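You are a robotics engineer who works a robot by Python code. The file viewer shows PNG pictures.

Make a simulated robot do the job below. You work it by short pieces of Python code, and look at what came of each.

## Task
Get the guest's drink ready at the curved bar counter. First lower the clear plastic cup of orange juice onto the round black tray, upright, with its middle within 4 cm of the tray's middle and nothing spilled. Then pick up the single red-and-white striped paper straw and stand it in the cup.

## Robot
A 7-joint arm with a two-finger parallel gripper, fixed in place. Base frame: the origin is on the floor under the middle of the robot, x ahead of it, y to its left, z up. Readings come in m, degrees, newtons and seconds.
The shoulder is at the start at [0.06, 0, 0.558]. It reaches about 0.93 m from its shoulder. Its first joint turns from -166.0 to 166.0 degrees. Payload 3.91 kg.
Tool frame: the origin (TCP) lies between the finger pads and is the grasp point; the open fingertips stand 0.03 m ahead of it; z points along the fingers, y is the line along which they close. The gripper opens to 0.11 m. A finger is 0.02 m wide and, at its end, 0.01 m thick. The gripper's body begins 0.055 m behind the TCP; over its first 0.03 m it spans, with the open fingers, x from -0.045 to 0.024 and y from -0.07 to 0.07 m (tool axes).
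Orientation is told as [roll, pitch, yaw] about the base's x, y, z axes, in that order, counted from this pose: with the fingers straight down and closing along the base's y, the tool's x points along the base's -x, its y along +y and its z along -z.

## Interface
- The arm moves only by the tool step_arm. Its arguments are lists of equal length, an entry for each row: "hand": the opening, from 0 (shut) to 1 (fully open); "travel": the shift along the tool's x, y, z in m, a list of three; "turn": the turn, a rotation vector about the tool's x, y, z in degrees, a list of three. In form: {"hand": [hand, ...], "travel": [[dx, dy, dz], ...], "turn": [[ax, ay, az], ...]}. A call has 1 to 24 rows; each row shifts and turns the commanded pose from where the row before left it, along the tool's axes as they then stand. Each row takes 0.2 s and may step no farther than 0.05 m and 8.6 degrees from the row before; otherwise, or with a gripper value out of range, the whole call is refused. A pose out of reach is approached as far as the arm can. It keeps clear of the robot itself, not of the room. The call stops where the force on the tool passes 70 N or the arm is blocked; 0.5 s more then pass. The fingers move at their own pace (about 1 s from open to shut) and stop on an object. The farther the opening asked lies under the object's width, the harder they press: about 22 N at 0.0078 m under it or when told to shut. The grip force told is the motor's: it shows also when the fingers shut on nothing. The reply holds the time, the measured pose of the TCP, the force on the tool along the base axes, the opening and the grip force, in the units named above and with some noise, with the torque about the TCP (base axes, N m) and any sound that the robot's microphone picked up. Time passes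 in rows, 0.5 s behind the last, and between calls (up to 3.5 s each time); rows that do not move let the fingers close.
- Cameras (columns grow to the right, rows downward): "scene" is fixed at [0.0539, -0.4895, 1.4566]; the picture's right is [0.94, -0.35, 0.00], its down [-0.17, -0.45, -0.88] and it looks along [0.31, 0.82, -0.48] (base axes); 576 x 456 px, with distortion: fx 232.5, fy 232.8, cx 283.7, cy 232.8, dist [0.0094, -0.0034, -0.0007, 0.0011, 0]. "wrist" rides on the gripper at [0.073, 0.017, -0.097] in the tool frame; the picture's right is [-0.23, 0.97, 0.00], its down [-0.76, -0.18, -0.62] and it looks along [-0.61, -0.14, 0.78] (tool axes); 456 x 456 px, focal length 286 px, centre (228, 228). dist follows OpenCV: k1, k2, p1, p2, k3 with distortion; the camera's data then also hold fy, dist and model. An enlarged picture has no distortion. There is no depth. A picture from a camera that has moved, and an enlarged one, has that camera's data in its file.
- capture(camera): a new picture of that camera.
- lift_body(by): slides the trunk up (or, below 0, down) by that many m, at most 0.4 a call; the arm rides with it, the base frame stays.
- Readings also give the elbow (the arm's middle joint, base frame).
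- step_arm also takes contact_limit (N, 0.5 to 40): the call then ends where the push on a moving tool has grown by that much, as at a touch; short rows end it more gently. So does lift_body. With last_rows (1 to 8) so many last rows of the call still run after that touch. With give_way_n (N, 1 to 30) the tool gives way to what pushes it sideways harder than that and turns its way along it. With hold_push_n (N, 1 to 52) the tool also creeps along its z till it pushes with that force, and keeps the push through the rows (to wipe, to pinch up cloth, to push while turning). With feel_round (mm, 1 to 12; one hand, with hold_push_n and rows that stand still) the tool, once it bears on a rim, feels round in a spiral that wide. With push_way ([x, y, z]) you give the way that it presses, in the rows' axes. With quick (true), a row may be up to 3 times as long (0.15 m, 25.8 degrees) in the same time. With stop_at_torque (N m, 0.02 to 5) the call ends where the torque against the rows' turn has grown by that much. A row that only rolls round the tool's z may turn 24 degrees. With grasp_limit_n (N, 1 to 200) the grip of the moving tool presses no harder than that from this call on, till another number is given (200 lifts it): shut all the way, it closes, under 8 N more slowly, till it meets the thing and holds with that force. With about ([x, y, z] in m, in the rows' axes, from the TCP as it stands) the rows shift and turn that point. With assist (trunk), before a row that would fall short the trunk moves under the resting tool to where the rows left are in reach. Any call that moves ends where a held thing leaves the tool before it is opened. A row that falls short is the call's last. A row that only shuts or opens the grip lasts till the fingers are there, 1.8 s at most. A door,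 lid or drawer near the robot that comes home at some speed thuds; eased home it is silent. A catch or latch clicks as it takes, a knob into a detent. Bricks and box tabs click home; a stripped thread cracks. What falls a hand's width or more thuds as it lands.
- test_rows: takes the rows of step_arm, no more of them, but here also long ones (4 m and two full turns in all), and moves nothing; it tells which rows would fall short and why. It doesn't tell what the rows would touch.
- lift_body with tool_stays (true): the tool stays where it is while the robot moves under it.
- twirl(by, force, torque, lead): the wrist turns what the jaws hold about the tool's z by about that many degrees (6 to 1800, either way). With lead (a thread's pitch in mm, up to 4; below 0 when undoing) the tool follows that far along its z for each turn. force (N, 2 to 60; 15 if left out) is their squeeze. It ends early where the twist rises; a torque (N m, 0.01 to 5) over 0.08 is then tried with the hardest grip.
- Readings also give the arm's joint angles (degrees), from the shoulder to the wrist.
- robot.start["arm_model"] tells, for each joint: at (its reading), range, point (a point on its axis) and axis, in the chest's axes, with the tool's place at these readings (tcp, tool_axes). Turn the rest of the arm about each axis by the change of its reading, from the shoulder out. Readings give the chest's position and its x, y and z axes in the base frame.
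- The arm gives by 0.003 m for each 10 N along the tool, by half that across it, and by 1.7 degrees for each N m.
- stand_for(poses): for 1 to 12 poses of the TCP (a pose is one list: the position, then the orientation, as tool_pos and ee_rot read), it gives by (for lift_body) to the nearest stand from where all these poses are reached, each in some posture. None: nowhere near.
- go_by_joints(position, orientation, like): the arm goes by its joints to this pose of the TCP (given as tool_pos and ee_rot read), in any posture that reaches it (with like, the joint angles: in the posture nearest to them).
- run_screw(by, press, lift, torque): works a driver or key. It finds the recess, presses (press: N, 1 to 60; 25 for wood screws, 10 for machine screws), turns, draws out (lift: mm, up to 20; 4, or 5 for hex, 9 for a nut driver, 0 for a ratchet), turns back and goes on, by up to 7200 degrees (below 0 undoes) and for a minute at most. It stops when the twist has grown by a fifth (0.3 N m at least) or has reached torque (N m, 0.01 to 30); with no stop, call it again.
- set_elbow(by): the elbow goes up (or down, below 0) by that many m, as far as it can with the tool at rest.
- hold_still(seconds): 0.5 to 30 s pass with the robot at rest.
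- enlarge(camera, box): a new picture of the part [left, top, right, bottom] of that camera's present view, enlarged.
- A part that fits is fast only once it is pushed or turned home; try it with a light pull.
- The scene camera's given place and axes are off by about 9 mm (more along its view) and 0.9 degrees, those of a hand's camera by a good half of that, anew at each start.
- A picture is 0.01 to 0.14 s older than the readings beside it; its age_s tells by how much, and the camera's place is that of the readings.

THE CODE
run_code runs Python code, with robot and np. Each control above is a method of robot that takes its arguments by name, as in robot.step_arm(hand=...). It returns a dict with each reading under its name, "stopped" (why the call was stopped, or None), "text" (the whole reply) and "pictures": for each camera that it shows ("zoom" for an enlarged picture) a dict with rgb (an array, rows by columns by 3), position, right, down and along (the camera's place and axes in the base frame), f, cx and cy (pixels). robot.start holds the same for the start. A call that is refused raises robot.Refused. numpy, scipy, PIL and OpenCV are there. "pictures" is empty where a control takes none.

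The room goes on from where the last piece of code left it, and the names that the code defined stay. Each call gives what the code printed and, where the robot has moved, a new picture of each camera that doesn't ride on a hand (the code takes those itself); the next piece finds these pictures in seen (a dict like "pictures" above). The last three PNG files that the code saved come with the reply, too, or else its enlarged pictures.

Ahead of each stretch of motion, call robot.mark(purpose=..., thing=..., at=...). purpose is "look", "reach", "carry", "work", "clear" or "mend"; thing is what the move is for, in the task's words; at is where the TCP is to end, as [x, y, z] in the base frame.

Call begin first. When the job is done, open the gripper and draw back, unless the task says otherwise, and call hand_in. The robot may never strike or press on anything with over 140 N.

Request:
begin()

```text
The code runs in /workdir/runs/start0.
t: 0.0
tool_pos: [0.3141, 0.1134, 0.8309]
ee_rot: [-0.1, 0.0, 0.0]
ft_force: [-0.6, -0.3, -0.5]
ft_torque: [0.0, 0.02, 0.01]
gripper_width: 0.1102
grip_force: 0.0
joint angles: [0.5, -14.9, 17.3, 92.5, 4.5, 101.7, 17.2]
elbow: [-0.0016, 0.0097, 0.9283]
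trunk travel left (down, up): [-0.113, 0.077]
chest position: [0.0005, 0.0007, 0.557]
chest axes: [[1.0, 0.0, -0.0002], [0.0, 1.0, -0.0015], [0.0002, 0.0015, 1.0]]
at 0 s; pictures: scene
```

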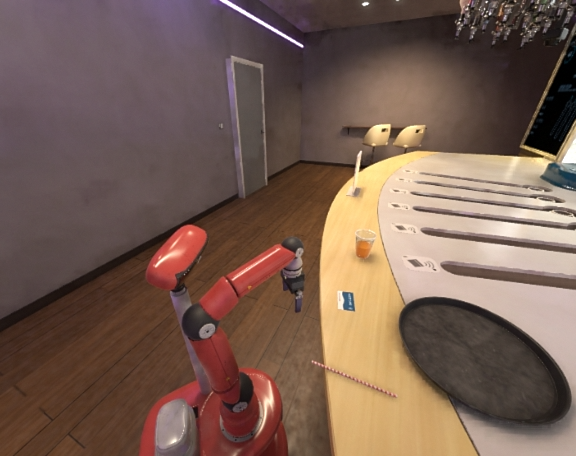

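```python
from PIL import Image
import cv2
print(robot.start.keys())
print(robot.start['arm_model'])
p=robot.start['pictures']['scene']
print({k:v for k,v in p.items() if k!='rgb'})
w=robot.capture(camera='wrist'); print(w['text']); pw=w['pictures']['wrist']; print({k:v for k,v in pw.items() if k!='rgb'})
Image.fromarray(pw['rgb']).save('w0.png')
z1=robot.enlarge(camera='scene',box=[330,210,406,286])['pictures']['zoom']; Image.fromarray(z1['rgb']).save('z1.png'); print({k:v for k,v in z1.items() if k!='rgb'}, z1['rgb'].shape)
z2=robot.enlarge(camera='scene',box=[296,320,416,440])['pictures']['zoom']; Image.fromarray(z2['rgb']).save('z2.png')
```

```text
dict_keys(['stopped', 'text', 't', 'tool_pos', 'ee_rot', 'ft_force', 'ft_torque', 'gripper_width', 'grip_force', 'joint angles', 'elbow', 'trunk travel left (down, up)', 'chest position', 'chest axes', 'pictures', 'arm_model'])
{'at': [0.49, -14.91, 17.29, 92.52, 4.51, 101.71, 17.15], 'range': [[-164.0, 164.0], [-84.0, 118.0], [-147.0, 147.0], [2.0, 147.0], [-164.0, 164.0], [-115.0, 115.0], [-172.0, 172.0]], 'point': [[0.0599, -0.0006, -0.1673], [0.0599, -0.0009, 0.0002], [0.031, -0.0008, 0.1088], [-0.0014, 0.0104, 0.3714], [0.0939, 0.0428, 0.431], [0.3137, 0.1106, 0.4788], [0.3137, 0.1108, 0.4088]], 'axis': [[0.0002, 0.0015, -1.0], [0.0086, 1.0, 0.0015], [-0.2575, 0.0007, 0.9663], [-0.2789, 0.9574, -0.075], [0.9356, 0.2885, 0.2036], [-0.2951, 0.9555, 0.002], [0.0, 0.0021, -1.0]], 'slides': [False, False, False, False, False, False, False], 'tcp': [0.3137, 0.111, 0.2738], 'tool_axes': [[-1.0, -0.0002, 0.0], [-0.0002, 1.0, 0.0021], [0.0, 0.0021, -1.0]]}
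{'position': array([ 0.0539, -0.4895,  1.4566]), 'right': array([ 0.9374, -0.3483,  0.    ]), 'down': array([-0.1658, -0.4462, -0.8794]), 'along': array([ 0.3063,  0.8243, -0.4761]), 'f': 232.5, 'cx': 283.7, 'cy': 232.8, 'fy': 232.8, 'dist': array([ 0.0094, -0.0034, -0.0007,  0.0011,  0.    ]), 'model': 'radial', 'age_s': 0.046}
taken
{'position': array([0.2408, 0.1312, 0.9284]), 'right': array([ 0.2267,  0.974 , -0.001 ]), 'down': array([ 0.7621, -0.1768,  0.6229]), 'along': array([ 0.6064, -0.142 , -0.7824]), 'f': 286.0, 'cx': 228.0, 'cy': 228.0, 'age_s': 0.018}
{'position': array([ 0.0539, -0.4895,  1.4566]), 'right': array([ 0.9374, -0.3483,  0.    ]), 'down': array([-0.1658, -0.4462, -0.8794]), 'along': array([ 0.3063,  0.8243, -0.4761]), 'f': 1394.2, 'cx': -216.0, 'cy': 136.1, 'age_s': 0.046} (454, 576, 3)
at 0 s; pictures: w0.png, z1.png, z2.png
```

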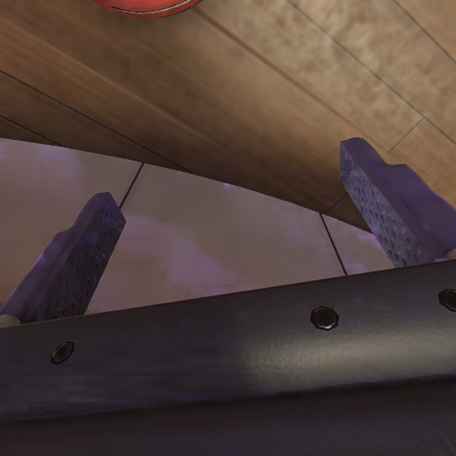

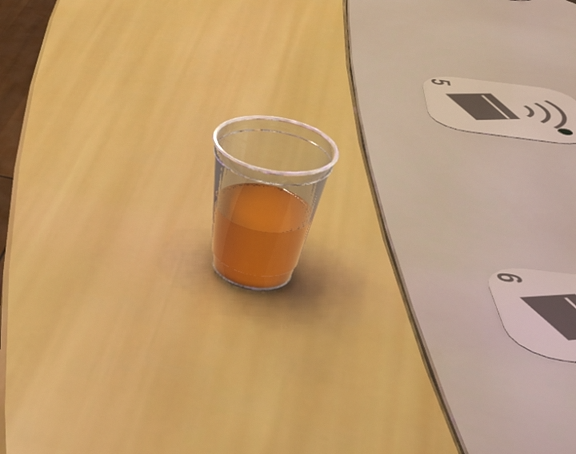

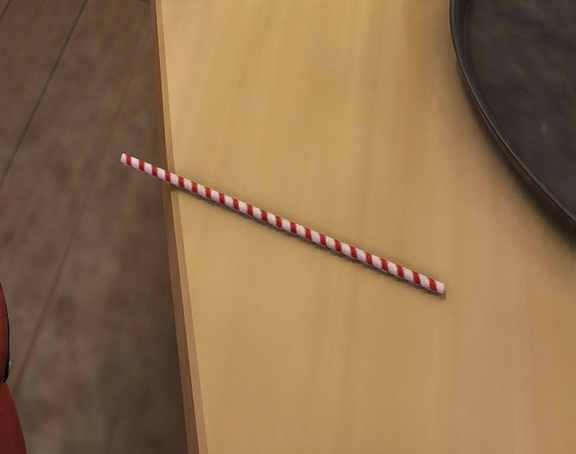

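```python
S=robot.start['pictures']['scene']
def ray(p,u,v):
    if 'dist' in p:
        K=np.array([[p['f'],0,p['cx']],[0,p['fy'],p['cy']],[0,0,1]])
        x,y=cv2.undistortPoints(np.array([[[u,v]]],float),K,np.array(p['dist']))[0,0]
    else:
        x,y=(u-p['cx'])/p['f'],(v-p['cy'])/p['f']
    d=x*np.array(p['right'])+y*np.array(p['down'])+np.array(p['along'])
    return np.array(p['position']),d/np.linalg.norm(d)
def onz(p,u,v,z):
    o,d=ray(p,u,v); return o+d*(z-o[2])/d[2]
def proj(p,X):
    q=np.array(X)-p['position']; c=np.array([q@p['right'],q@p['down'],q@p['along']])
    if 'dist' in p:
        K=np.array([[p['f'],0,p['cx']],[0,p['fy'],p['cy']],[0,0,1]])
        return cv2.projectPoints(c.reshape(1,3),np.zeros(3),np.zeros(3),K,np.array(p['dist']))[0].ravel()
    return np.array([p['cx']+p['f']*c[0]/c[2],p['cy']+p['f']*c[1]/c[2]])
def zoom(cam,box,name):
    z=robot.enlarge(camera=cam,box=box)['pictures']['zoom']; Image.fromarray(z['rgb']).save(name); return z
np.set_printoptions(precision=4,suppress=True)
z3=zoom('scene',[300,262,396,338],'z3.png')
z4=zoom('scene',[386,280,576,430],'z4.png')
Image.fromarray(S['rgb']).resize((1152,912),Image.LANCZOS).save('s.png')
for h in [0.9,1.0,1.05,1.1]:
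    a=onz(z2,122,158,h);b=onz(z2,444,289,h)
    print(h,a,b,np.linalg.norm(a-b),'cup',onz(z1,253,268,h),'tray',onz(S,400,325,h),onz(S,570,395,h))
```

```text
0.9 [ 0.2441 -0.1794  0.9   ] [ 0.3828 -0.3146  0.9   ] 0.19367217595272204 cup [0.6569 0.1722 0.9   ] tray [ 0.5322 -0.1686  0.9   ] [ 0.7386 -0.4434  0.9   ]
1.0 [ 0.2099 -0.2351  1.    ] [ 0.3237 -0.346   1.    ] 0.1588765999640907 cup [0.5486 0.0533 1.    ] tray [ 0.4463 -0.2262  1.    ] [ 0.6156 -0.4517  1.    ]
1.05 [ 0.1929 -0.263   1.05  ] [ 0.2941 -0.3618  1.05  ] 0.14147881196977505 cup [ 0.4944 -0.0061  1.05  ] tray [ 0.4033 -0.2551  1.05  ] [ 0.5541 -0.4559  1.05  ]
1.1 [ 0.1758 -0.2908  1.1   ] [ 0.2646 -0.3775  1.1   ] 0.12408102397545931 cup [ 0.4402 -0.0656  1.1   ] tray [ 0.3604 -0.2839  1.1   ] [ 0.4926 -0.46    1.1   ]
at 0 s; pictures: z3.png, z4.png, s.png
```

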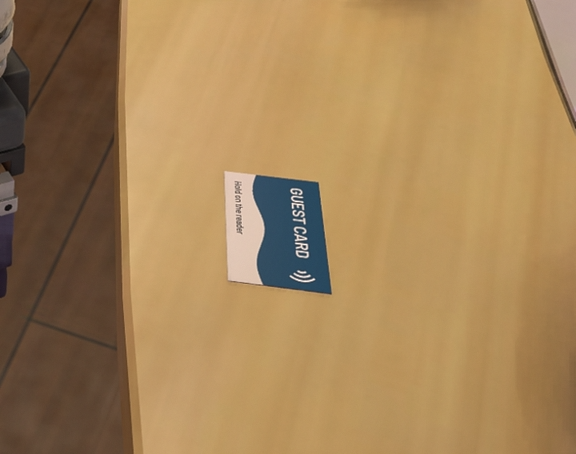

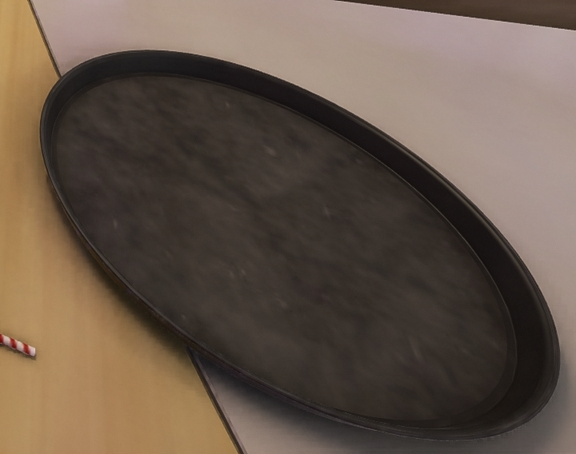

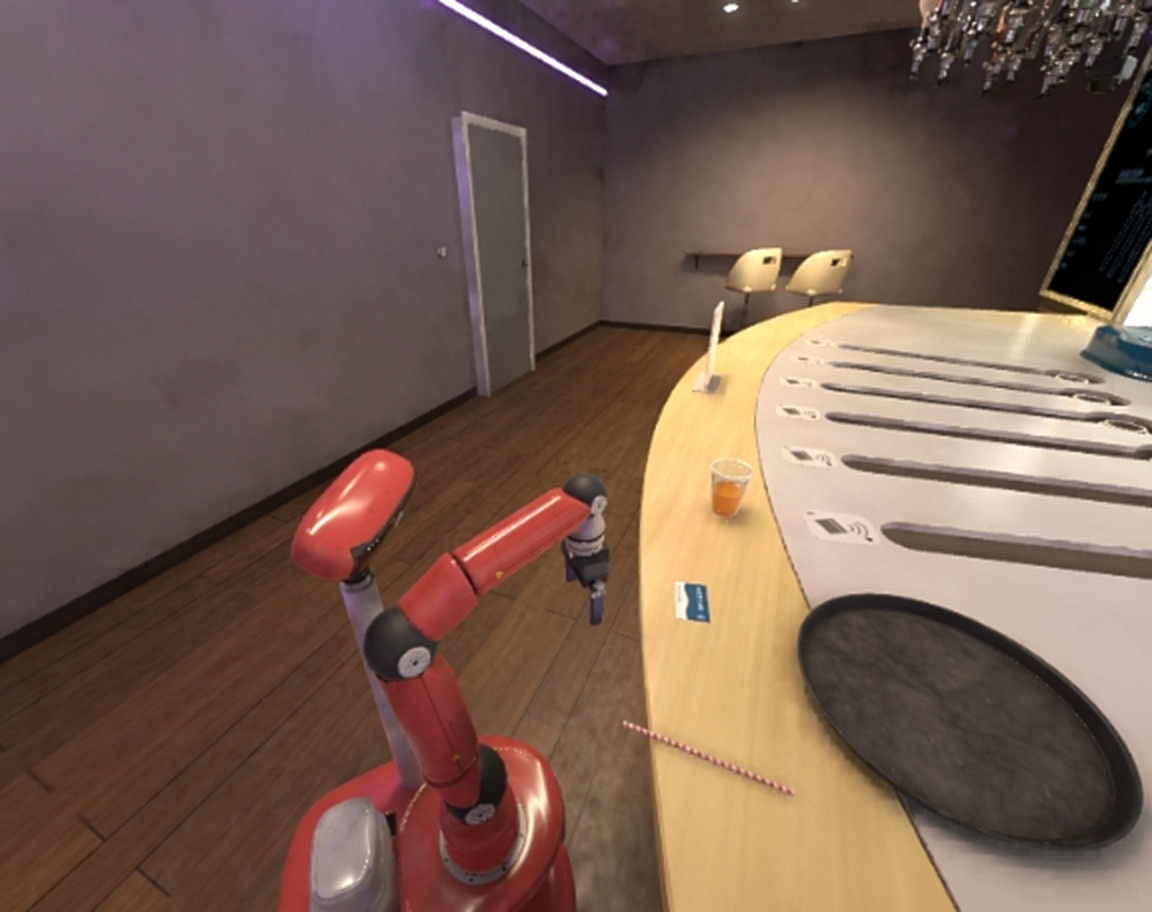

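```python
card=[(224.5,171),(319,182),(331.5,293.5),(228,280.5)]
for h in [0.85,0.88,0.9,0.92]:
    P=[onz(z3,*c,h) for c in card]
    print(h,[round(np.linalg.norm(P[i]-P[(i+1)%4]),4) for i in range(4)],np.mean(P,0))
def circ(P):
    P=np.array(P)[:,:2]; A=np.c_[2*P,np.ones(len(P))]; s=np.linalg.lstsq(A,(P**2).sum(1),rcond=None)[0]
    r=np.sqrt(s[2]+s[0]**2+s[1]**2); return s[:2],r,np.linalg.norm(P-s[:2],axis=1)-r
rim=[(40,130),(60,77),(100,56),(150,50),(250,69),(350,112),(450,183),(530,280),(559,360),(540,412),(470,437),(380,428),(280,392),(190,341),(100,262),(55,190)]
for h in [0.9,0.92]:
    print(circ([onz(z4,*c,h) for c in rim]))
crim=[(213,137),(225,121),(260,115),(300,122),(330,138),(339,157),(325,174),(290,178),(250,170),(222,154)]
for h in [0.98,1.0,1.02]:
    print(h,circ([onz(z1,*c,h) for c in crim]))
cb=[(212,264),(220,278),(240,288),(262,291),(282,286),(293,275)]
print(circ([onz(z1,*c,0.9) for c in cb]))
print('edge',[onz(S,u/2,v/2,0.9) for u,v in [(664,900),(650,740),(641,600),(642,500),(655,430),(690,370)]])
print('wrist floor',[onz(pw,u,v,0) for u,v in [(0,138),(143,162),(320,212),(375,235)]])
for X in [[0.3141,0.1134-0.06,0.801],[0.3141,0.1134+0.06,0.801],[0.314,0.111,1.036],[-0.0016, 0.0097, 0.9283]]: print(proj(S,X))
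z5=zoom('scene',[245,232,341,320],'z5.png')
for X in [[0.3141,0.1134-0.06,0.801],[0.3141,0.1134+0.06,0.801],[0.314,0.111,1.036]]: print(proj(z5,X))
```

```text
0.85 [np.float64(0.0576), np.float64(0.0913), np.float64(0.0573), np.float64(0.0914)] [0.4756 0.0103 0.85  ]
0.88 [np.float64(0.0547), np.float64(0.0868), np.float64(0.0544), np.float64(0.0869)] [ 0.4547 -0.0144  0.88  ]
0.9 [np.float64(0.0528), np.float64(0.0837), np.float64(0.0526), np.float64(0.0839)] [ 0.4408 -0.0309  0.9   ]
0.92 [np.float64(0.0509), np.float64(0.0807), np.float64(0.0507), np.float64(0.0809)] [ 0.4269 -0.0474  0.92  ]
(array([ 0.6619, -0.2838]), np.float64(0.17821577938939626), array([-0.0011, -0.    , -0.0006,  0.    , -0.0005,  0.0018,  0.0007,
       -0.002 ,  0.0003,  0.0008, -0.0006, -0.0011, -0.0008,  0.0012,
        0.0025, -0.0008]))
(array([ 0.64  , -0.2912]), np.float64(0.17181205034198765), array([-0.0011, -0.    , -0.0005,  0.    , -0.0005,  0.0017,  0.0007,
       -0.0019,  0.0003,  0.0008, -0.0006, -0.001 , -0.0007,  0.0012,
        0.0024, -0.0007]))
0.98 (array([0.6828, 0.2013]), np.float64(0.0447472113256784), array([-0.0017,  0.0003,  0.0018,  0.0008, -0.0012, -0.0023,  0.0011,
        0.0016,  0.0006, -0.0012]))
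1.0 (array([0.6564, 0.1723]), np.float64(0.042869443330477826), array([-0.0017,  0.0003,  0.0017,  0.0008, -0.0011, -0.0022,  0.001 ,
        0.0016,  0.0006, -0.0012]))
1.02 (array([0.63  , 0.1433]), np.float64(0.04099167533527445), array([-0.0016,  0.0003,  0.0016,  0.0007, -0.0011, -0.0021,  0.001 ,
        0.0015,  0.0006, -0.0011]))
(array([0.655 , 0.1717]), np.float64(0.027537184748296598), array([-0.0005,  0.0004,  0.0006, -0.    , -0.0013,  0.0008]))
edge [array([ 0.2024, -0.344 ,  0.9   ]), array([ 0.2638, -0.2091,  0.9   ]), array([ 0.364, -0.001,  0.9  ]), array([0.511 , 0.2671, 0.9   ]), array([0.7281, 0.5896, 0.9   ]), array([1.1576, 1.0604, 0.9   ])]
wrist floor [array([ 0.4173, -0.6882, -0.    ]), array([ 0.605 , -0.2606, -0.    ]), array([0.9638, 0.337 , 0.    ]), array([1.1376, 0.5597, 0.    ])]
[298.9288 313.5961]
[286.9445 291.7602]
[294.103  250.4671]
[202.3883 323.3138]
[318.625  421.1542]
[256.7884 308.5741]
[293.8819  95.3428]
at 0 s; pictures: z5.png
```

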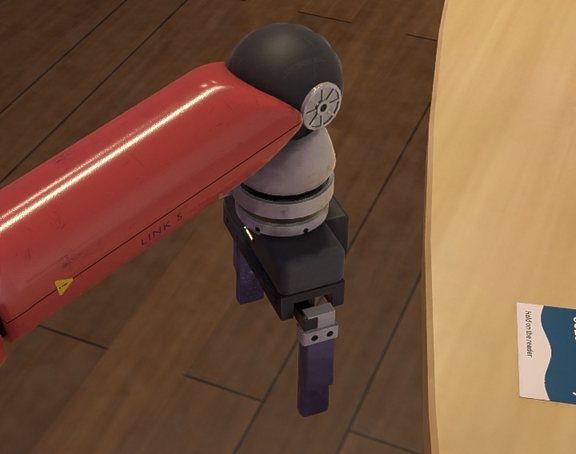

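```python
from scipy.spatial.transform import Rotation as Rot, Slerp
R0=np.diag([-1.,1,-1])
def Rm(rpy): return Rot.from_euler('xyz',rpy,degrees=True).as_matrix()@R0
def pose(r): return np.array(r['tool_pos']),Rm(r['ee_rot'])
def rows(p0,Ra,poses):
    T=[];U=[];p=p0;R=Ra
    for q,Q in poses:
        T.append((R.T@(q-p)).tolist()); U.append(Rot.from_matrix(R.T@Q).as_rotvec(degrees=True).tolist()); p,R=q,Q
    return T,U
def bez(P,s):
    P=[np.array(x,float) for x in P]
    while len(P)>1: P=[(1-s)*a+s*b for a,b in zip(P[:-1],P[1:])]
    return P[0]
def ease(t): return t*t*(3-2*t)
def path(P,Ra,Rb,n,rs=(0,1)):
    ss=np.linspace(0,1,400); pts=np.array([bez(P,s) for s in ss]); L=np.r_[0,np.cumsum(np.linalg.norm(np.diff(pts,axis=0),axis=1))]
    sl=Slerp([0,1],Rot.from_matrix([Ra,Rb])); out=[]
    for i in range(1,n+1):
        t=i/n; s=np.interp(ease(t)*L[-1],L,ss) if L[-1]>0 else 0
        out.append((bez(P,s),sl(ease(np.clip((t-rs[0])/(rs[1]-rs[0]),0,1))).as_matrix()))
    return out
def show(r): print(r['text'])
for ps in [[[0.659,0.184,0.968,0,-60,17],[0.646,-0.283,0.972,0,-60,-26]],[[0.36,-0.28,0.917,0,0,-44]],[[0.67,-0.295,1.16,0,-80,-26],[0.67,-0.295,1.05,0,-75,-26]]]:
    print(robot.stand_for(poses=ps)['text'])
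p0,Ra=pose(robot.start)
pp=path([p0+[0,0,0.07],[0.33,0.113,1.05],[0.516,0.14,1.03]],Ra,Rm([0,-52,17]),12)
T,U=rows(p0+[0,0,0.07],Ra,pp)
print(np.linalg.norm(T,axis=1),np.linalg.norm(U,axis=1))
for q,Q in pp: print(q,q+Q@[0,-0.06,0.03])
print(robot.test_rows(hand=[1]*12,travel=T,turn=U)['text'])
z6=zoom('scene',[305,340,401,416],'z6.png')
```

```text
by: None
by: None
by: None
[0.0054 0.015  0.0226 0.0284 0.0321 0.034  0.0341 0.0322 0.0284 0.0227
 0.015  0.0054] [1.0731 2.9668 4.4817 5.6179 6.3754 6.7541 6.7541 6.3754 5.6179 4.4817
 2.9668 1.0731]
[0.3147 0.1134 0.9063] [0.3156 0.0534 0.8762]
[0.3172 0.1135 0.9211] [0.3204 0.0538 0.8907]
[0.3231 0.1139 0.9429] [0.3299 0.0547 0.9123]
[0.3349 0.1152 0.9687] [0.3462 0.0566 0.938 ]
[0.3548 0.1176 0.9938] [0.3712 0.0599 0.9637]
[0.3824 0.1212 1.0134] [0.4041 0.0647 0.9844]
[0.414  0.1255 1.0254] [0.4407 0.0703 0.9982]
[0.4454 0.1299 1.0309] [0.4767 0.0761 1.0059]
[0.4734 0.1339 1.0324] [0.5085 0.0813 1.0097]
[0.4959 0.1371 1.0317] [0.5337 0.0856 1.0111]
[0.5107 0.1392 1.0305] [0.5502 0.0885 1.0115]
[0.516 0.14  1.03 ] [0.5561 0.0895 1.0115]
every row is in reach
at 0 s; pictures: scene, z6.png
```

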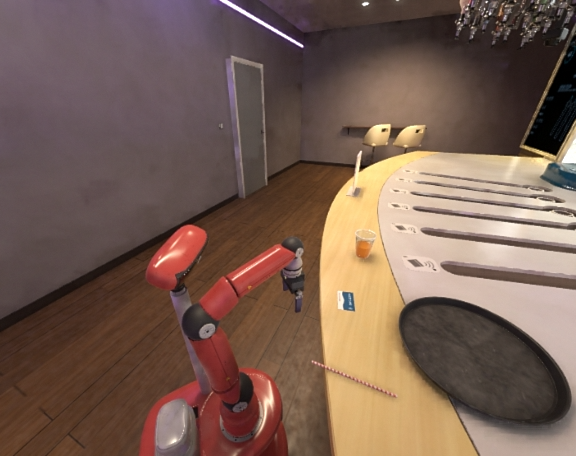

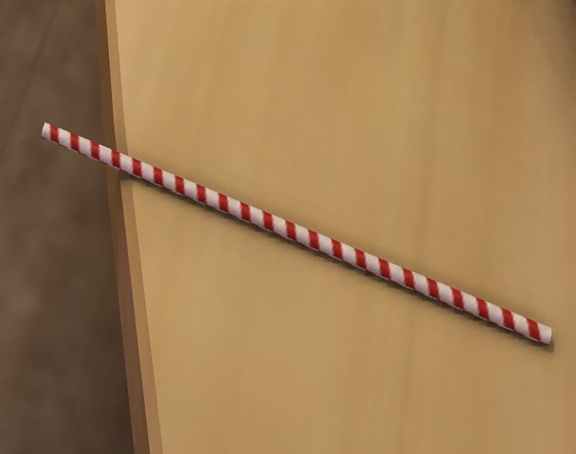

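```python
from scipy.optimize import least_squares
M=robot.start['arm_model']
def fk(q,cz=0.557):
    R=np.eye(3);t=np.array([0.0005,0.0007,cz]);pts=[]
    for i in range(7):
        a=np.array(M['axis'][i]);pt=np.array(M['point'][i]);pts.append(R@pt+t)
        Ri=Rot.from_rotvec(a/np.linalg.norm(a)*np.radians(q[i]-M['at'][i])).as_matrix()
        t=t+R@(pt-Ri@pt);R=R@Ri
    return R@np.array(M['tcp'])+t,R@np.array(M['tool_axes']).T,pts
lo,hi=np.array(M['range']).T
def ik(p,R,q0,cz):
    def f(q):
        a,A,_=fk(q,cz); return np.r_[(a-p)*100,Rot.from_matrix(R.T@A).as_rotvec()*30,(q-q0)*0.002]
    s=least_squares(f,np.clip(q0,lo+.1,hi-.1),bounds=(lo,hi)); return s.x,np.linalg.norm(s.fun[:6])
PS=[[0.659,0.184,0.968,0,-60,17],[0.646,-0.283,0.972,0,-60,-26],[0.36,-0.28,0.917,0,0,-44],[0.67,-0.295,1.16,0,-80,-26],[0.67,-0.295,1.05,0,-75,-26]]
for ps in PS:
    print(ps,robot.stand_for(poses=[ps]))
    for cz in [0.557,0.627]:
        q,e=ik(np.array(ps[:3]),Rm(ps[3:]),np.array([-ps[5],10,0,60,0,50,0.]),cz); print('  ',cz,q.round(0),round(e,3),fk(q,cz)[2][3],fk(q,cz)[2][5])
    T,U=rows(p0,Ra,[(np.array([0.45,0.12,1.03]),Rm([0,-45,17])),(np.array(ps[:3]),Rm(ps[3:]))])
    print('  ',robot.test_rows(hand=[1]*2,travel=T,turn=U)['text'])
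```

```text
[0.659, 0.184, 0.968, 0, -60, 17] {'stopped': None, 'text': 'by: 0.0', 'by': 0.0, 'pictures': {}}
   0.557 [-17.  17.  -0.  51.  -0.  52.   0.] 0.0 [0.1969 0.0417 0.9055] [0.4892 0.1321 1.0705]
   0.627 [-17.  11.  -0.  71.  -0.  38.   0.] 0.0 [0.1669 0.0324 0.9868] [0.4892 0.1321 1.0705]
   every row is in reach
[0.646, -0.283, 0.972, 0, -60, -26] {'stopped': None, 'text': 'by: None', 'by': None, 'pictures': {}}
   0.557 [26. 23. -0. 41. -0. 56.  0.] 0.001 [ 0.2219 -0.0779  0.8882] [ 0.4864 -0.2051  1.0745]
   0.627 [26. 16. -0. 64. -1. 40.  1.] 0.0 [ 0.1857 -0.0606  0.977 ] [ 0.4864 -0.2051  1.0745]
   every row is in reach
[0.36, -0.28, 0.917, 0, 0, -44] {'stopped': None, 'text': 'by: None', 'by': None, 'pictures': {}}
   0.557 [ 43.  11.  -0.  52.   0. 115.   1.] 1.736 [ 0.1397 -0.0742  0.9176] [ 0.3514 -0.2719  1.1099]
   0.627 [ 43.   8.   0.  67.  -0. 105.   1.] 0.001 [ 0.1236 -0.0599  0.9934] [ 0.36  -0.28   1.122]
   would fall short: row 2 (row 2: joint 6 at its end (1 is at the shoulder); short by 0.067 m and 11.0 degrees; the last pose is in reach with the trunk moved by 0.05 m; with assist the robot looks for a place from which the rows are in reach)
[0.67, -0.295, 1.16, 0, -80, -26] {'stopped': None, 'text': 'by: None', 'by': None, 'pictures': {}}
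   0.557 [25. 32. -5. 12.  5. 50. -0.] 6.182 [ 0.2665 -0.0995  0.8561] [ 0.4568 -0.1912  1.1322]
   0.627 [25. 34. -2. 12.  2. 52. -0.] 1.453 [ 0.2787 -0.1053  0.9152] [ 0.4805 -0.2026  1.181 ]
   would fall short: row 2 (row 2: the arm is stretched; short by 0.192 m and 21.0 degrees; no clear posture reaches the last pose from here; with assist the robot looks for a place from which the rows are in reach)
[0.67, -0.295, 1.05, 0, -75, -26] {'stopped': None, 'text': 'by: None', 'by': None, 'pictures': {}}
   0.557 [26. 35. -1. 12.  0. 57.  0.] 0.193 [ 0.2836 -0.1077  0.8406] [ 0.4909 -0.2076  1.1011]
   0.627 [25. 19. -0. 54. -1. 31.  1.] 0.0 [ 0.2032 -0.069   0.9686] [ 0.492  -0.2082  1.103 ]
   would fall short: row 2 (row 2: the arm is stretched; short by 0.01 m and 1.0 degrees; the last pose is in reach with the trunk moved by 0.05 m; with assist the robot looks for a place from which the rows are in reach)
at 0 s; pictures: scene
```

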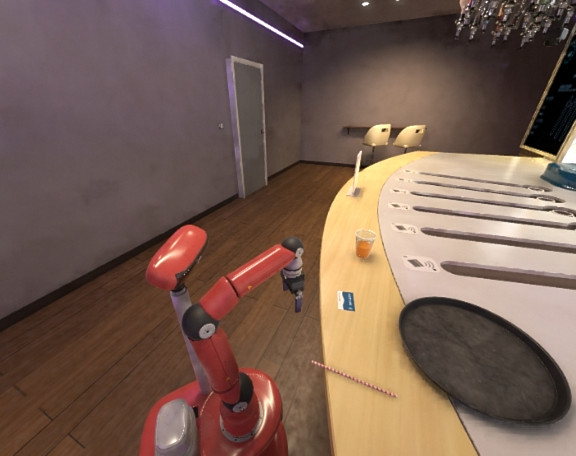

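```python
robot.mark(purpose='reach',thing='clear plastic cup of orange juice',at=[0.659,0.184,0.968])
r=robot.lift_body(by=0.075); show(r)
p0,Ra=pose(r)
if r['stopped'] is None and p0[2]>0.89:
    pp=path([p0,[0.32,0.113,1.06],[0.516,0.14,1.03]],Ra,Rm([0,-55,17]),12)
    T,U=rows(p0,Ra,pp)
    r=robot.step_arm(hand=[1]*12,travel=T,turn=U); show(r)
    rA=r
    wA=robot.capture(camera='wrist')['pictures']['wrist']; Image.fromarray(wA['rgb']).resize((912,912),Image.LANCZOS).save('wA.png')
    zA=zoom('scene',[295,195,391,271],'zA.png')
```

```text
t: 1.5
tool_pos: [0.3138, 0.1137, 0.9063]
ee_rot: [-0.1, 0.0, 0.0]
ft_force: [0.1, -0.4, 0.2]
ft_torque: [0.02, -0.01, 0.01]
gripper_width: 0.1102
grip_force: 0.2
joint angles: [0.4, -14.9, 17.3, 92.5, 4.4, 101.7, 17.3]
elbow: [-0.0032, 0.0091, 1.0003]
trunk travel left (down, up): [-0.188, 0.002]
chest position: [-0.0007, 0.001, 0.6321]
chest axes: [[1.0, 0.0, -0.0002], [0.0, 1.0, -0.0016], [0.0002, 0.0016, 1.0]]
t: 5.0
tool_pos: [0.5166, 0.14, 1.0296]
ee_rot: [0.1, -55.1, 16.7]
ft_force: [0.2, -0.7, -0.7]
ft_torque: [0.04, 0.01, 0.01]
gripper_width: 0.1102
grip_force: 0.1
joint angles: [-1.4, -7.6, 12.7, 80.1, 4.3, 52.2, -2.7]
elbow: [0.0491, 0.0081, 1.006]
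joints allow a turn about the tool's z of: [180.0, -170.0]
trunk travel left (down, up): [-0.188, 0.002]
chest position: [-0.0003, 0.0009, 0.6321]
chest axes: [[1.0, 0.0, -0.0007], [0.0, 1.0, -0.0015], [0.0007, 0.0015, 1.0]]
at 5 s; pictures: scene, wA.png, zA.png
```

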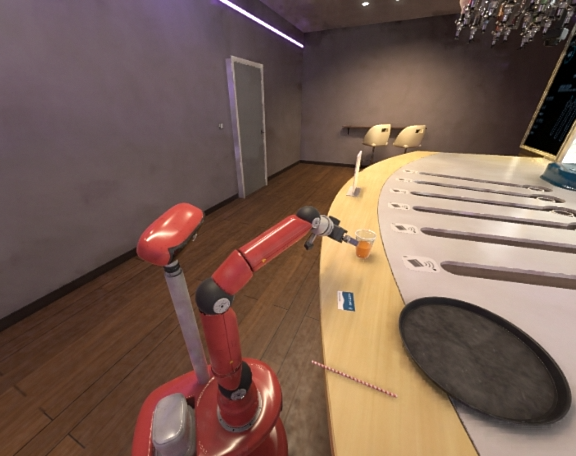

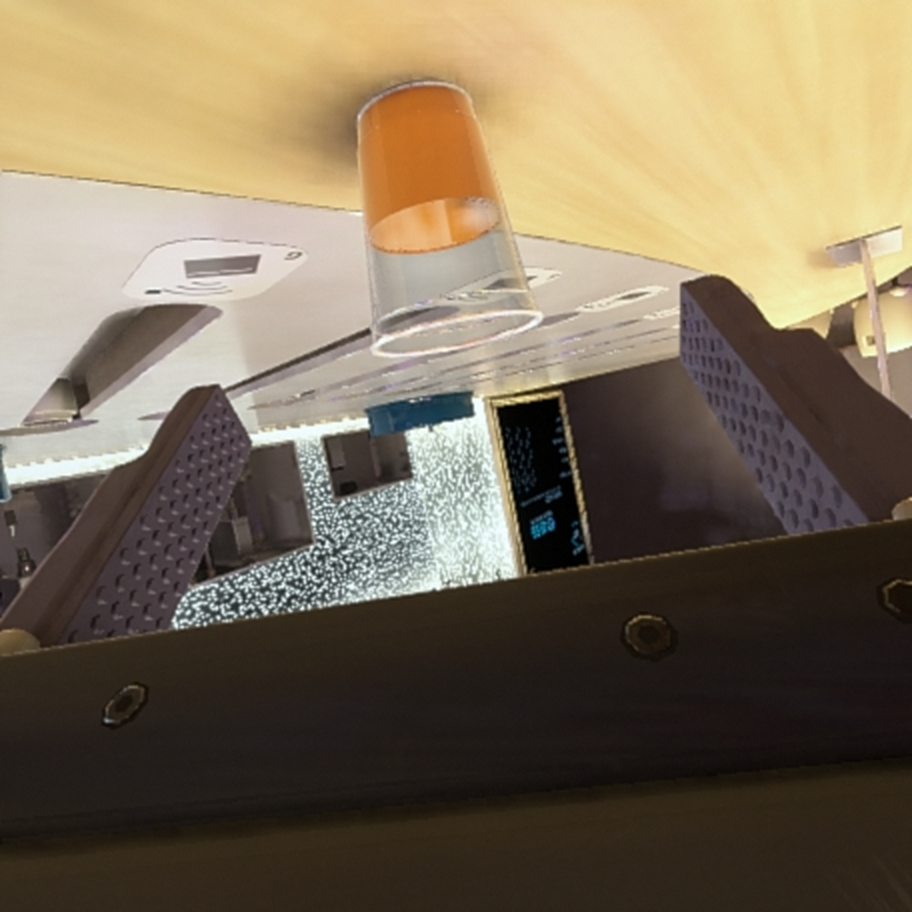

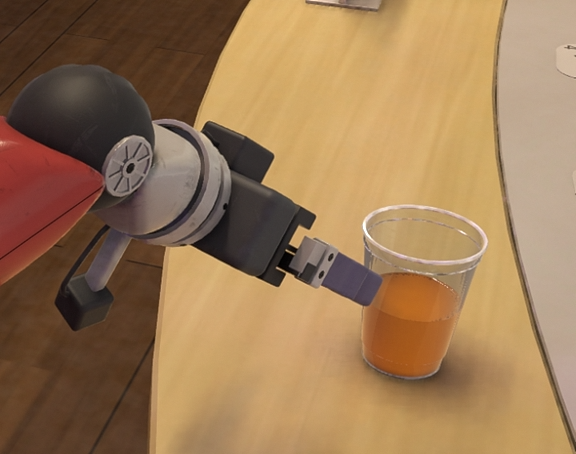

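```python
def tri(*rs):
    A=np.zeros((3,3));b=np.zeros(3)
    for o,d in rs:
        P=np.eye(3)-np.outer(d,d);A+=P;b+=P@o
    X=np.linalg.solve(A,b); return X,[round(np.linalg.norm(np.cross(X-o,d)),4) for o,d in rs]
pA,RA=pose(rA)
print('rim',tri(ray(wA,456/2,332/2),ray(z1,276,146)))
print('base',tri(ray(wA,415/2,112/2),ray(z1,253,268)))
for t in [[0.01,-0.055,0.03],[-0.01,-0.055,0.03],[0.01,0.055,0.03],[-0.01,0.055,0.03]]: print(t,proj(wA,pA+RA@t)*2)
for t in [[0.01,-0.065,0.03],[-0.01,-0.065,0.03],[-0.01,-0.055,0.03],[0,0,-0.205],[0.073,0.017,-0.097]]: print(t,proj(zA,pA+RA@t))
zw1=zoom('wrist',[145,30,305,190],'zw1.png')
zw2=zoom('wrist',[55,110,175,230],'zw2.png')
zs2=zoom('scene',[380,225,476,301],'zs2.png')
```

```text
rim (array([0.6648, 0.1781, 0.9879]), [np.float64(0.0062), np.float64(0.0062)])
base (array([0.6598, 0.1759, 0.8892]), [np.float64(0.0067), np.float64(0.0067)])
[0.01, -0.055, 0.03] [234.5056 379.7018]
[-0.01, -0.055, 0.03] [267.4887 439.8034]
[0.01, 0.055, 0.03] [670.5    286.4167]
[-0.01, 0.055, 0.03] [670.4335 360.7716]
[0.01, -0.065, 0.03] [379.2543 324.2637]
[-0.01, -0.065, 0.03] [395.3365 295.0642]
[-0.01, -0.055, 0.03] [381.5683 288.2294]
[0, 0, -0.205] [ 90.0257 154.2982]
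[0.073, 0.017, -0.097] [117.9918 311.6024]
at 5 s; pictures: zw1.png, zw2.png, zs2.png
```

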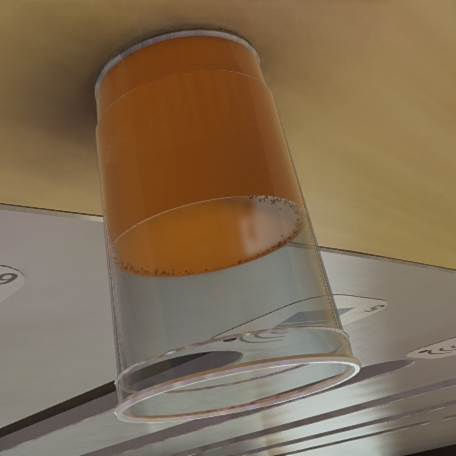

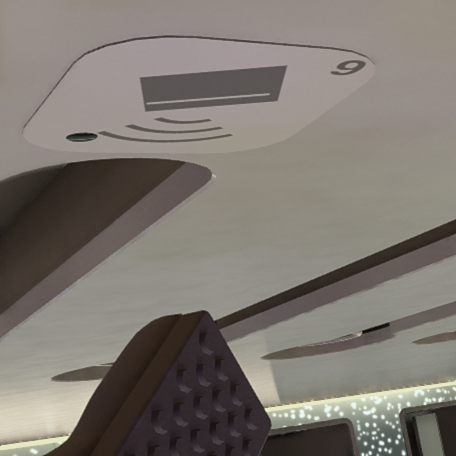

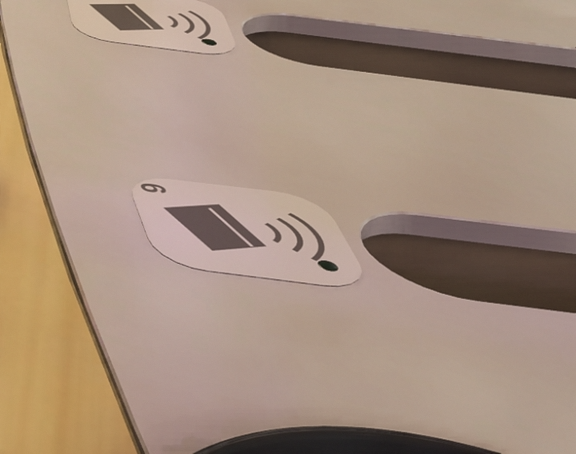

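```python
zw3=zoom('wrist',[310,120,390,200],'zw3.png')
zs3=zoom('scene',[170,20,400,202],'zs3.png')
Image.fromarray(zA['rgb'][190:390,270:500]).resize((920,800),Image.LANCZOS).save('zAc.png')
```

```text
at 5 s; pictures: zw3.png, zs3.png, zAc.png
```

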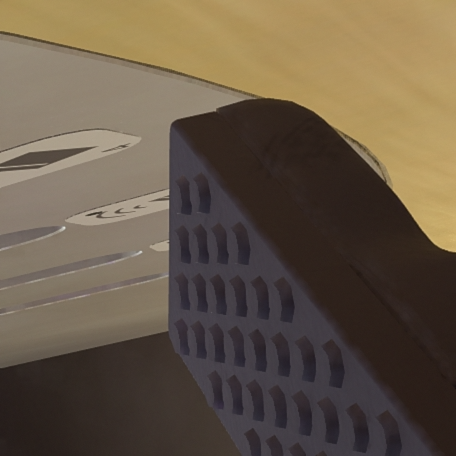

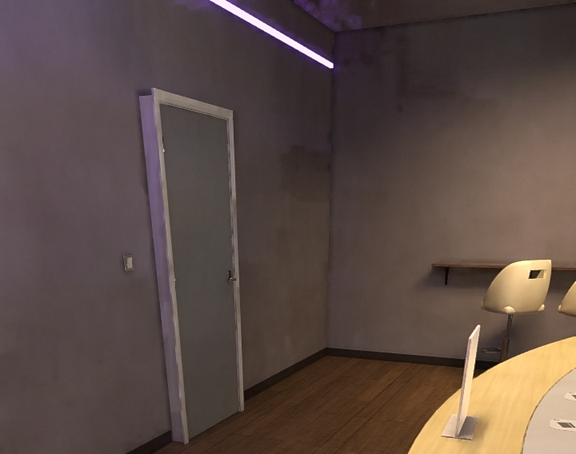

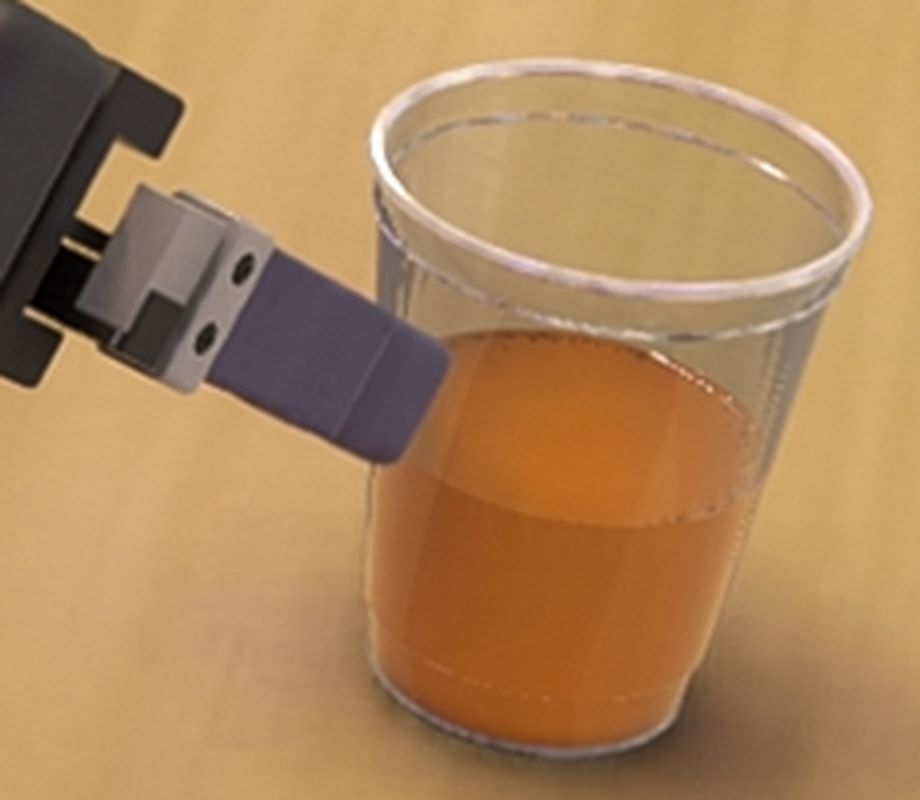

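```python
def corr(p,x,Rt=None):
    q=dict(p); dR=Rot.from_rotvec(np.radians(x[3:6])).as_matrix(); dt=x[:3]
    if Rt is not None: dR=Rt@dR@Rt.T; dt=Rt@dt
    q['position']=np.array(p['position'])+dt
    for k in ['right','down','along']: q[k]=dR@np.array(p[k])
    return q
pS,RS=pose(robot.start)
ang=np.linspace(0,2*np.pi,720)
def projN(p,X):
    q=X-p['position']; z=q@p['along']; return np.c_[p['cx']+p['f']*(q@p['right'])/z,p['cy']+p['f']*(q@p['down'])/z]
def cres(p,c,r,pts):
    uv=projN(p,np.c_[c[0]+r*np.cos(ang),c[1]+r*np.sin(ang),np.full(720,c[2])]); out=[]
    for a in pts:
        i=np.argmin(np.linalg.norm(uv[:-1]-a,axis=1)); t=uv[i+1]-uv[i]; t/=np.linalg.norm(t); e=np.array(a)-uv[i]; out.append(t[0]*e[1]-t[1]*e[0])
    return np.array(out)
srim=[(270+u/4,190+v/4) for u,v in [(370,145),(400,92),(480,63),(570,58),(700,80),(810,130),(873,210),(840,265),(760,292),(660,298),(540,278),(430,232)]]
sbase=[(270+u/4,190+v/4) for u,v in [(372,665),(410,712),(480,745),(560,757),(630,748),(678,718)]]
wrim=[(114,412),(140,391),(200,369),(280,355),(340,355),(360,366),(330,391),(260,412),(180,422),(135,421)]
wbase=[(95,90),(110,62),(150,38),(195,30),(235,35),(258,55)]
feat=[((163,208),(287,65)),((218,204),(279,101)),((265,246),(145,111)),((212,250),(140,76)),((328,266),(82,137))]
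def res0(x):
    s,w=x[:6],x[6:12]; h,cx,cy,ch,rr,rb,tz,tw,h2=x[12:21]; o=[]
    o+=list(s[:3]/0.006)+list(s[3:]/0.55)+list(w[:3]/0.0033)+list(w[3:]/0.33)+[(tz-0.03)/0.002,(tw-0.01)/0.001,(h2-h-0.002)/0.004]
    W=lambda p:corr(p,w,RA); C=lambda p:corr(p,s)
    for z,t,uv,sg in [(zw2,[tw,-.0551,tz],(208,308),3),(zw2,[-tw,-.0551,tz],(273,426),3),(zw3,[tw,.0551,tz],(171,120),4),(zw3,[-tw,.0551,tz],(169,340),4)]:
        o+=list((proj(W(z),pA+RA@t)-uv)/sg)
    o+=list((proj(C(zA),pA+RA@[0,-0.061,tz])-(376,291))/3)
    o+=list((proj(C(z5),pS+RS@[0,-0.061,tz])-(313,413))/3)
    o+=list((proj(C(z5),pS+RS@[0,0.055,tz])-(250,302))/3)
    o+=list((proj(C(z5),pS+RS@[0,0,-0.205])-(284,83))/3)
    o+=list((proj(C(zA),pA+RA@[0,0,-0.205])-(80,138))/3)
    o+=list(cres(C(zA),[cx,cy,h+ch],rr,srim)/1.5)+list(cres(C(zA),[cx,cy,h],rb,sbase)/1.5)
    o+=list(cres(W(zw1),[cx,cy,h+ch],rr,wrim)/3)+list(cres(W(zw1),[cx,cy,h],rb,wbase)/2)
    for a,b in feat: o+=list((proj(W(zw2),onz(C(zs2),*a,h2))-b)/2.5)
    P=[onz(C(z3),*c,h+.001) for c in card]
    o+=[(np.linalg.norm(P[i]-P[(i+1)%4])-[.054,.0856][i%2])/0.0008 for i in range(4)]
    for a,b in [((153,90),(186,442)),((233,112),(244,410)),((336,34),(328,348))]:
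        n=np.cross(ray(C(zs3),*a)[1],ray(C(zs3),*b)[1]); o.append(n[2]/np.linalg.norm(n)/0.005)
    return np.array(o)
x0=np.r_[np.zeros(12),0.887,0.665,0.18,0.104,0.044,0.028,0.03,0.01,0.889]
sol=least_squares(res0,x0,x_scale=np.r_[[.01]*3,[1]*3,[.01]*3,[1]*3,[.01]*9]); X0=sol.x
print(X0); print(np.sqrt(np.diag(np.linalg.inv(sol.jac.T@sol.jac)))); print(sol.fun.round(1))
h=X0[12]
for dz in [0.015,0.025]: print(circ([onz(corr(z4,X0[:6]),*c,h+dz) for c in rim])[:2])
flo=[(54,150),(75,98),(150,76),(250,93),(350,140),(440,210),(495,285),(510,350),(495,400),(440,422)]
print(circ([onz(corr(z4,X0[:6]),*c,h+.006) for c in flo]))
a=onz(corr(z6,X0[:6]),44,130,h+.003);b=onz(corr(z6,X0[:6]),550,336,h+.003);print(a,b,np.linalg.norm(a-b))
```

```text
[ 0.0006  0.0004 -0.0046 -0.1436  0.3587 -0.6266 -0.0049 -0.0004  0.0054
 -0.1943  0.5336  0.0622  0.8795  0.6719  0.1773  0.103   0.0423  0.0274
  0.0294  0.0098  0.8782]
[0.003  0.0032 0.0031 0.1931 0.1254 0.2292 0.0005 0.0008 0.0014 0.2598
 0.2158 0.1706 0.0015 0.002  0.0009 0.0008 0.0004 0.0005 0.0014 0.0002
 0.0019]
[ 0.1  0.1 -0.8 -0.3  0.7 -1.1 -1.5 -0.1  1.6 -0.6  1.6  0.2 -0.3 -0.2
 -0.8 -0.1 -0.   0.4 -0.2 -0.3  0.1 -0.2  0.1 -1.5 -0.3  0.3 -0.8  0.9
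  0.2 -0.  -0.4 -0.4  0.3 -0.8  0.2  0.5  0.6  0.4 -0.2 -0.6 -0.4 -0.3
  0.1  0.2  0.3  0.   0.3  0.3  0.  -0.1  0.1 -0.5  0.8  1.9  1.5  0.2
 -0.8  1.8  2.1  1.   0.1  0.3 -0.  -0.1 -0.5 -0.  -0.2 -0.3 -0.1 -0.5
  0.1  0.3 -0.   0.9  0.3 -0.7 -0.  -0.2 -0.8 -0.5 -0.6 -0.5  0.5 -0.8]
(array([ 0.6573, -0.2927]), np.float64(0.17648061616971744))
(array([ 0.6465, -0.2962]), np.float64(0.17331530379165533))
(array([ 0.6492, -0.2973]), np.float64(0.15757895154808624), array([ 0.0016,  0.0006, -0.0028, -0.0008,  0.0013,  0.0023,  0.    ,
       -0.0021,  0.0003, -0.0005]))
[ 0.2485 -0.1765  0.8825] [ 0.3876 -0.3157  0.8825] 0.1967855393756815
at 5 s; pictures: none, as the robot has not moved
```

```python
cup=np.array([0.672,0.1773,h]); 
Rg=Rm([0,-58,16]); pg=cup+[0,0,0.072]-0.012*Rg[:,2]
robot.mark(purpose='reach',thing='clear plastic cup of orange juice',at=pg.tolist())
p0,Ra=pose(rA)
pp=path([p0,pg-0.08*Rg[:,2],pg],Ra,Rg,11,rs=(0,0.6))
T,U=rows(p0,Ra,pp)
r=robot.step_arm(hand=[1]*11,travel=T,turn=U); show(r); print(pg)
rB=r
wB=robot.capture(camera='wrist')['pictures']['wrist']; Image.fromarray(wB['rgb']).resize((912,912),Image.LANCZOS).save('wB.png')
zB=zoom('scene',[305,200,401,276],'zB.png')
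```

```text
t: 7.8
tool_pos: [0.6619, 0.1739, 0.9583]
ee_rot: [0.1, -57.8, 16.3]
ft_force: [0.2, 0.4, 1.0]
ft_torque: [0.03, 0.02, 0.03]
gripper_width: 0.1102
grip_force: 0.1
joint angles: [-4.6, 11.8, 14.4, 72.0, -5.5, 38.7, 3.2]
elbow: [0.1716, 0.0202, 0.9892]
joints allow a turn about the tool's z of: [180.0, -200.0]
trunk travel left (down, up): [-0.188, 0.002]
chest position: [0.0013, 0.0018, 0.6326]
chest axes: [[1.0, 0.0, -0.0019], [0.0, 1.0, -0.0017], [0.0019, 0.0017, 1.0]]
[0.6622 0.1745 0.9578]
at 8 s; pictures: scene, wB.png, zB.png
```

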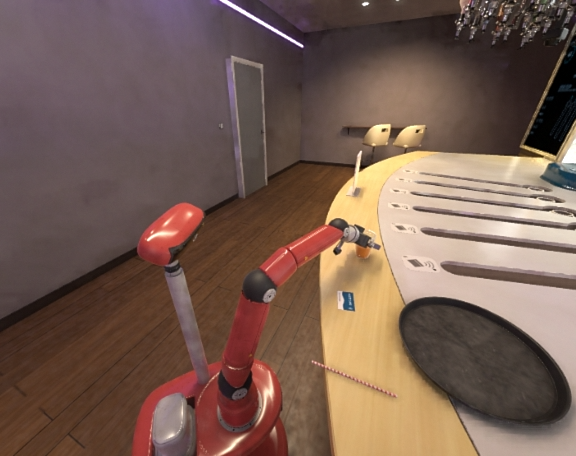

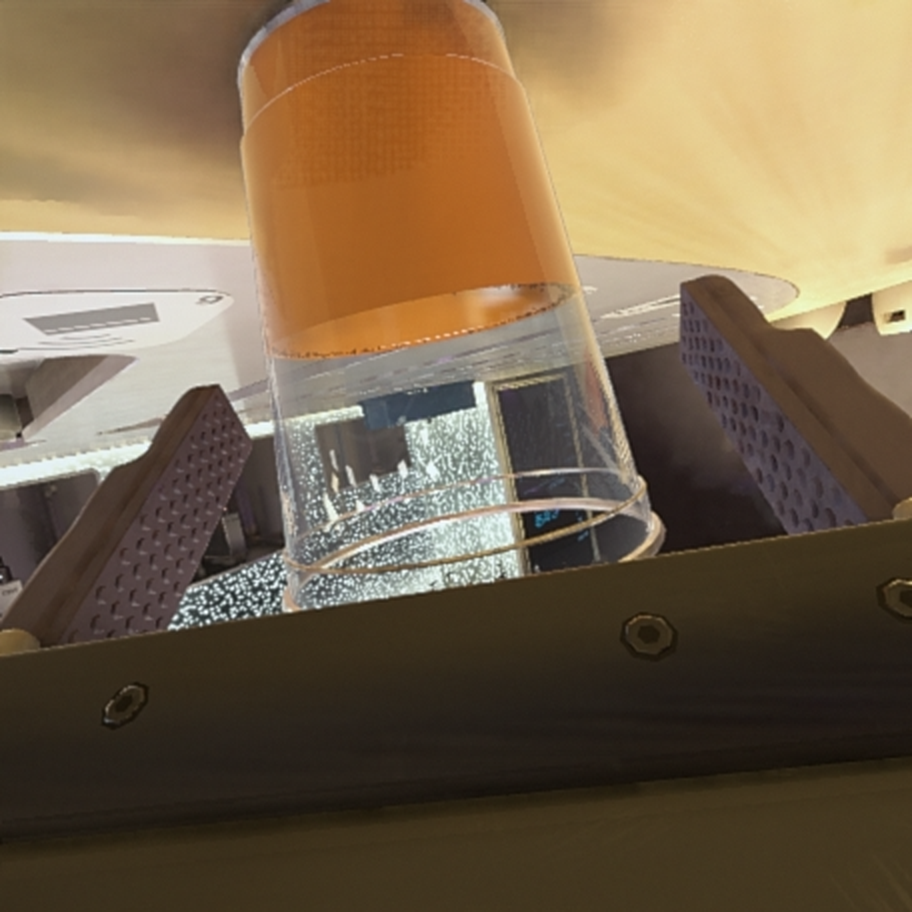

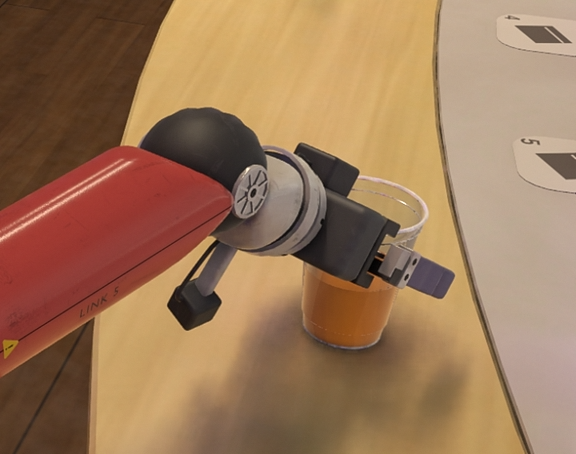

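```python
pB,RB=pose(rB); WB=corr(wB,X0[6:12],RB)
rimB=np.array([(283,604),(320,563),(400,527),(480,505),(570,496),(640,505),(665,530),(650,555)])/2
baseB=np.array([(238,72),(250,40),(290,3),(485,3),(500,22)])/2
s=least_squares(lambda c:np.r_[cres(WB,[c[0],c[1],c[2]+0.103],0.0423,rimB),cres(WB,c,0.0274,baseB)],cup,x_scale=0.01)
off=RB.T@(s.x+[0,0,0.072]-pB); print(s.x,s.fun.round(1),off)
if abs(off[1])<0.003 and 0.002<off[2]<0.019:
    r=robot.step_arm(hand=[0],travel=[[0,0,0]],turn=[[0,0,0]],grasp_limit_n=7); show(r); rC=r
    wC=robot.capture(camera='wrist')['pictures']['wrist']; Image.fromarray(wC['rgb']).resize((912,912),Image.LANCZOS).save('wC.png')
```

```text
[0.675  0.1747 0.8777] [ 1.3  1.8 -0.3 -1.9 -1.5  0.2  0.7 -1.7  1.1  0.3  0.1 -0.6 -0.1] [ 0.0005 -0.0029  0.0154]
t: 11.3
tool_pos: [0.6621, 0.1737, 0.9579]
ee_rot: [0.1, -57.8, 16.3]
ft_force: [0.9, 0.8, -0.2]
mean force: [0.1, -0.02, -0.13]
ft_torque: [0.1, 0.04, 0.04]
gripper_width: 0.0721
grip_force: 5.5
joint angles: [-4.6, 11.8, 14.4, 72.0, -5.5, 38.6, 3.2]
elbow: [0.1716, 0.0202, 0.9892]
joints allow a turn about the tool's z of: [180.0, -200.0]
trunk travel left (down, up): [-0.188, 0.002]
chest position: [0.0013, 0.0018, 0.6326]
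chest axes: [[1.0, 0.0001, -0.0019], [-0.0001, 1.0, -0.0017], [0.0019, 0.0017, 1.0]]
at 11 s; pictures: scene, wC.png
```

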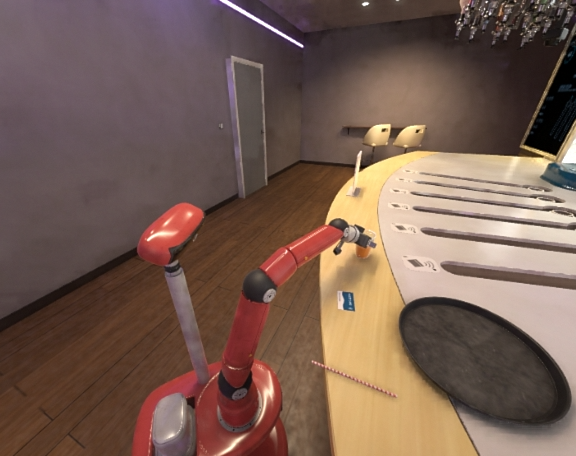

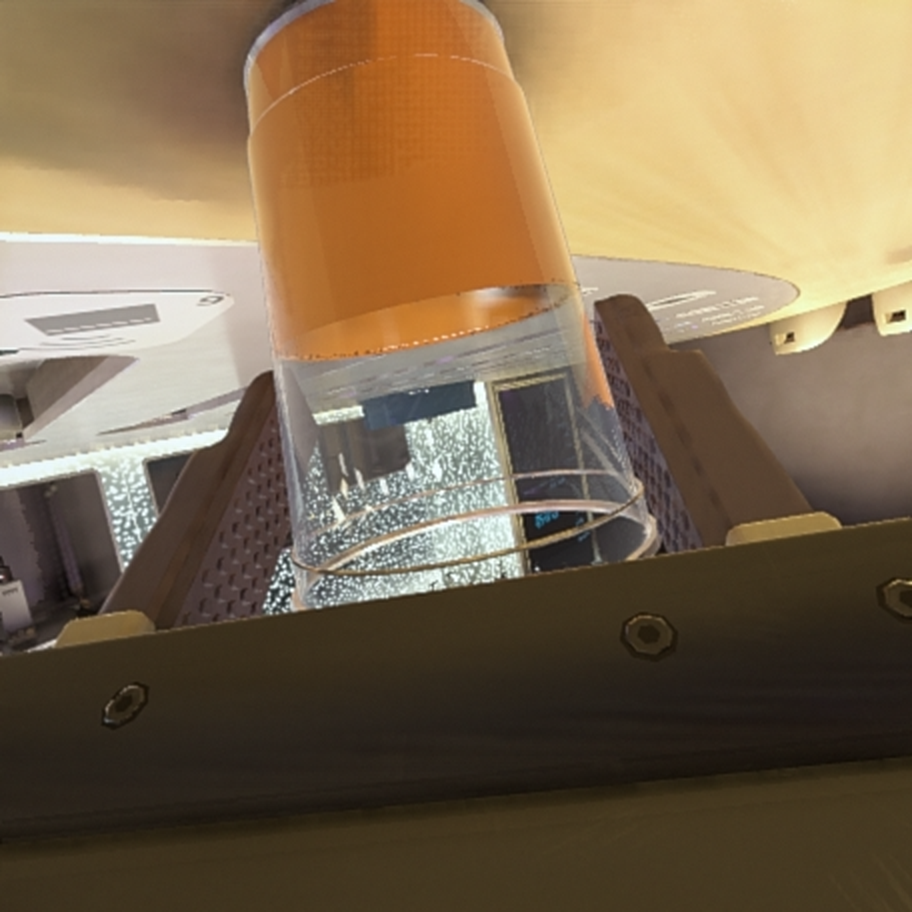

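```python
tray=np.array([0.649,-0.296,h])
Rt=Rm([0,-57.8,-24]); pC,RC=pose(rC)
pt=tray+[0,0,0.072]-0.015*Rt[:,2]; pt[2]=pC[2]+0.005
robot.mark(purpose='carry',thing='clear plastic cup of orange juice',at=pt.tolist())
pp=path([pC,pC+[0,0,0.035],pC+[0,-0.008,0.05]],RC,RC,6)
T,U=rows(pC,RC,pp)
r=robot.step_arm(hand=[0]*6,travel=T,turn=U); show(r); rD=r
wD=robot.capture(camera='wrist')['pictures']['wrist']; Image.fromarray(wD['rgb']).resize((912,912),Image.LANCZOS).save('wD.png')
```

```text
t: 13.0
tool_pos: [0.6621, 0.1656, 1.008]
ee_rot: [0.0, -57.7, 16.3]
ft_force: [0.4, 0.6, -1.5]
ft_torque: [-0.02, 0.0, -0.01]
gripper_width: 0.0713
grip_force: 5.7
joint angles: [-4.7, 14.2, 14.5, 60.1, -5.2, 48.3, 1.8]
elbow: [0.1847, 0.0191, 0.9861]
joints allow a turn about the tool's z of: [180.0, -190.0]
trunk travel left (down, up): [-0.188, 0.002]
chest position: [0.0015, 0.0018, 0.6326]
chest axes: [[1.0, 0.0, -0.0022], [0.0, 1.0, -0.0017], [0.0022, 0.0017, 1.0]]
at 13 s; pictures: scene, wD.png
```

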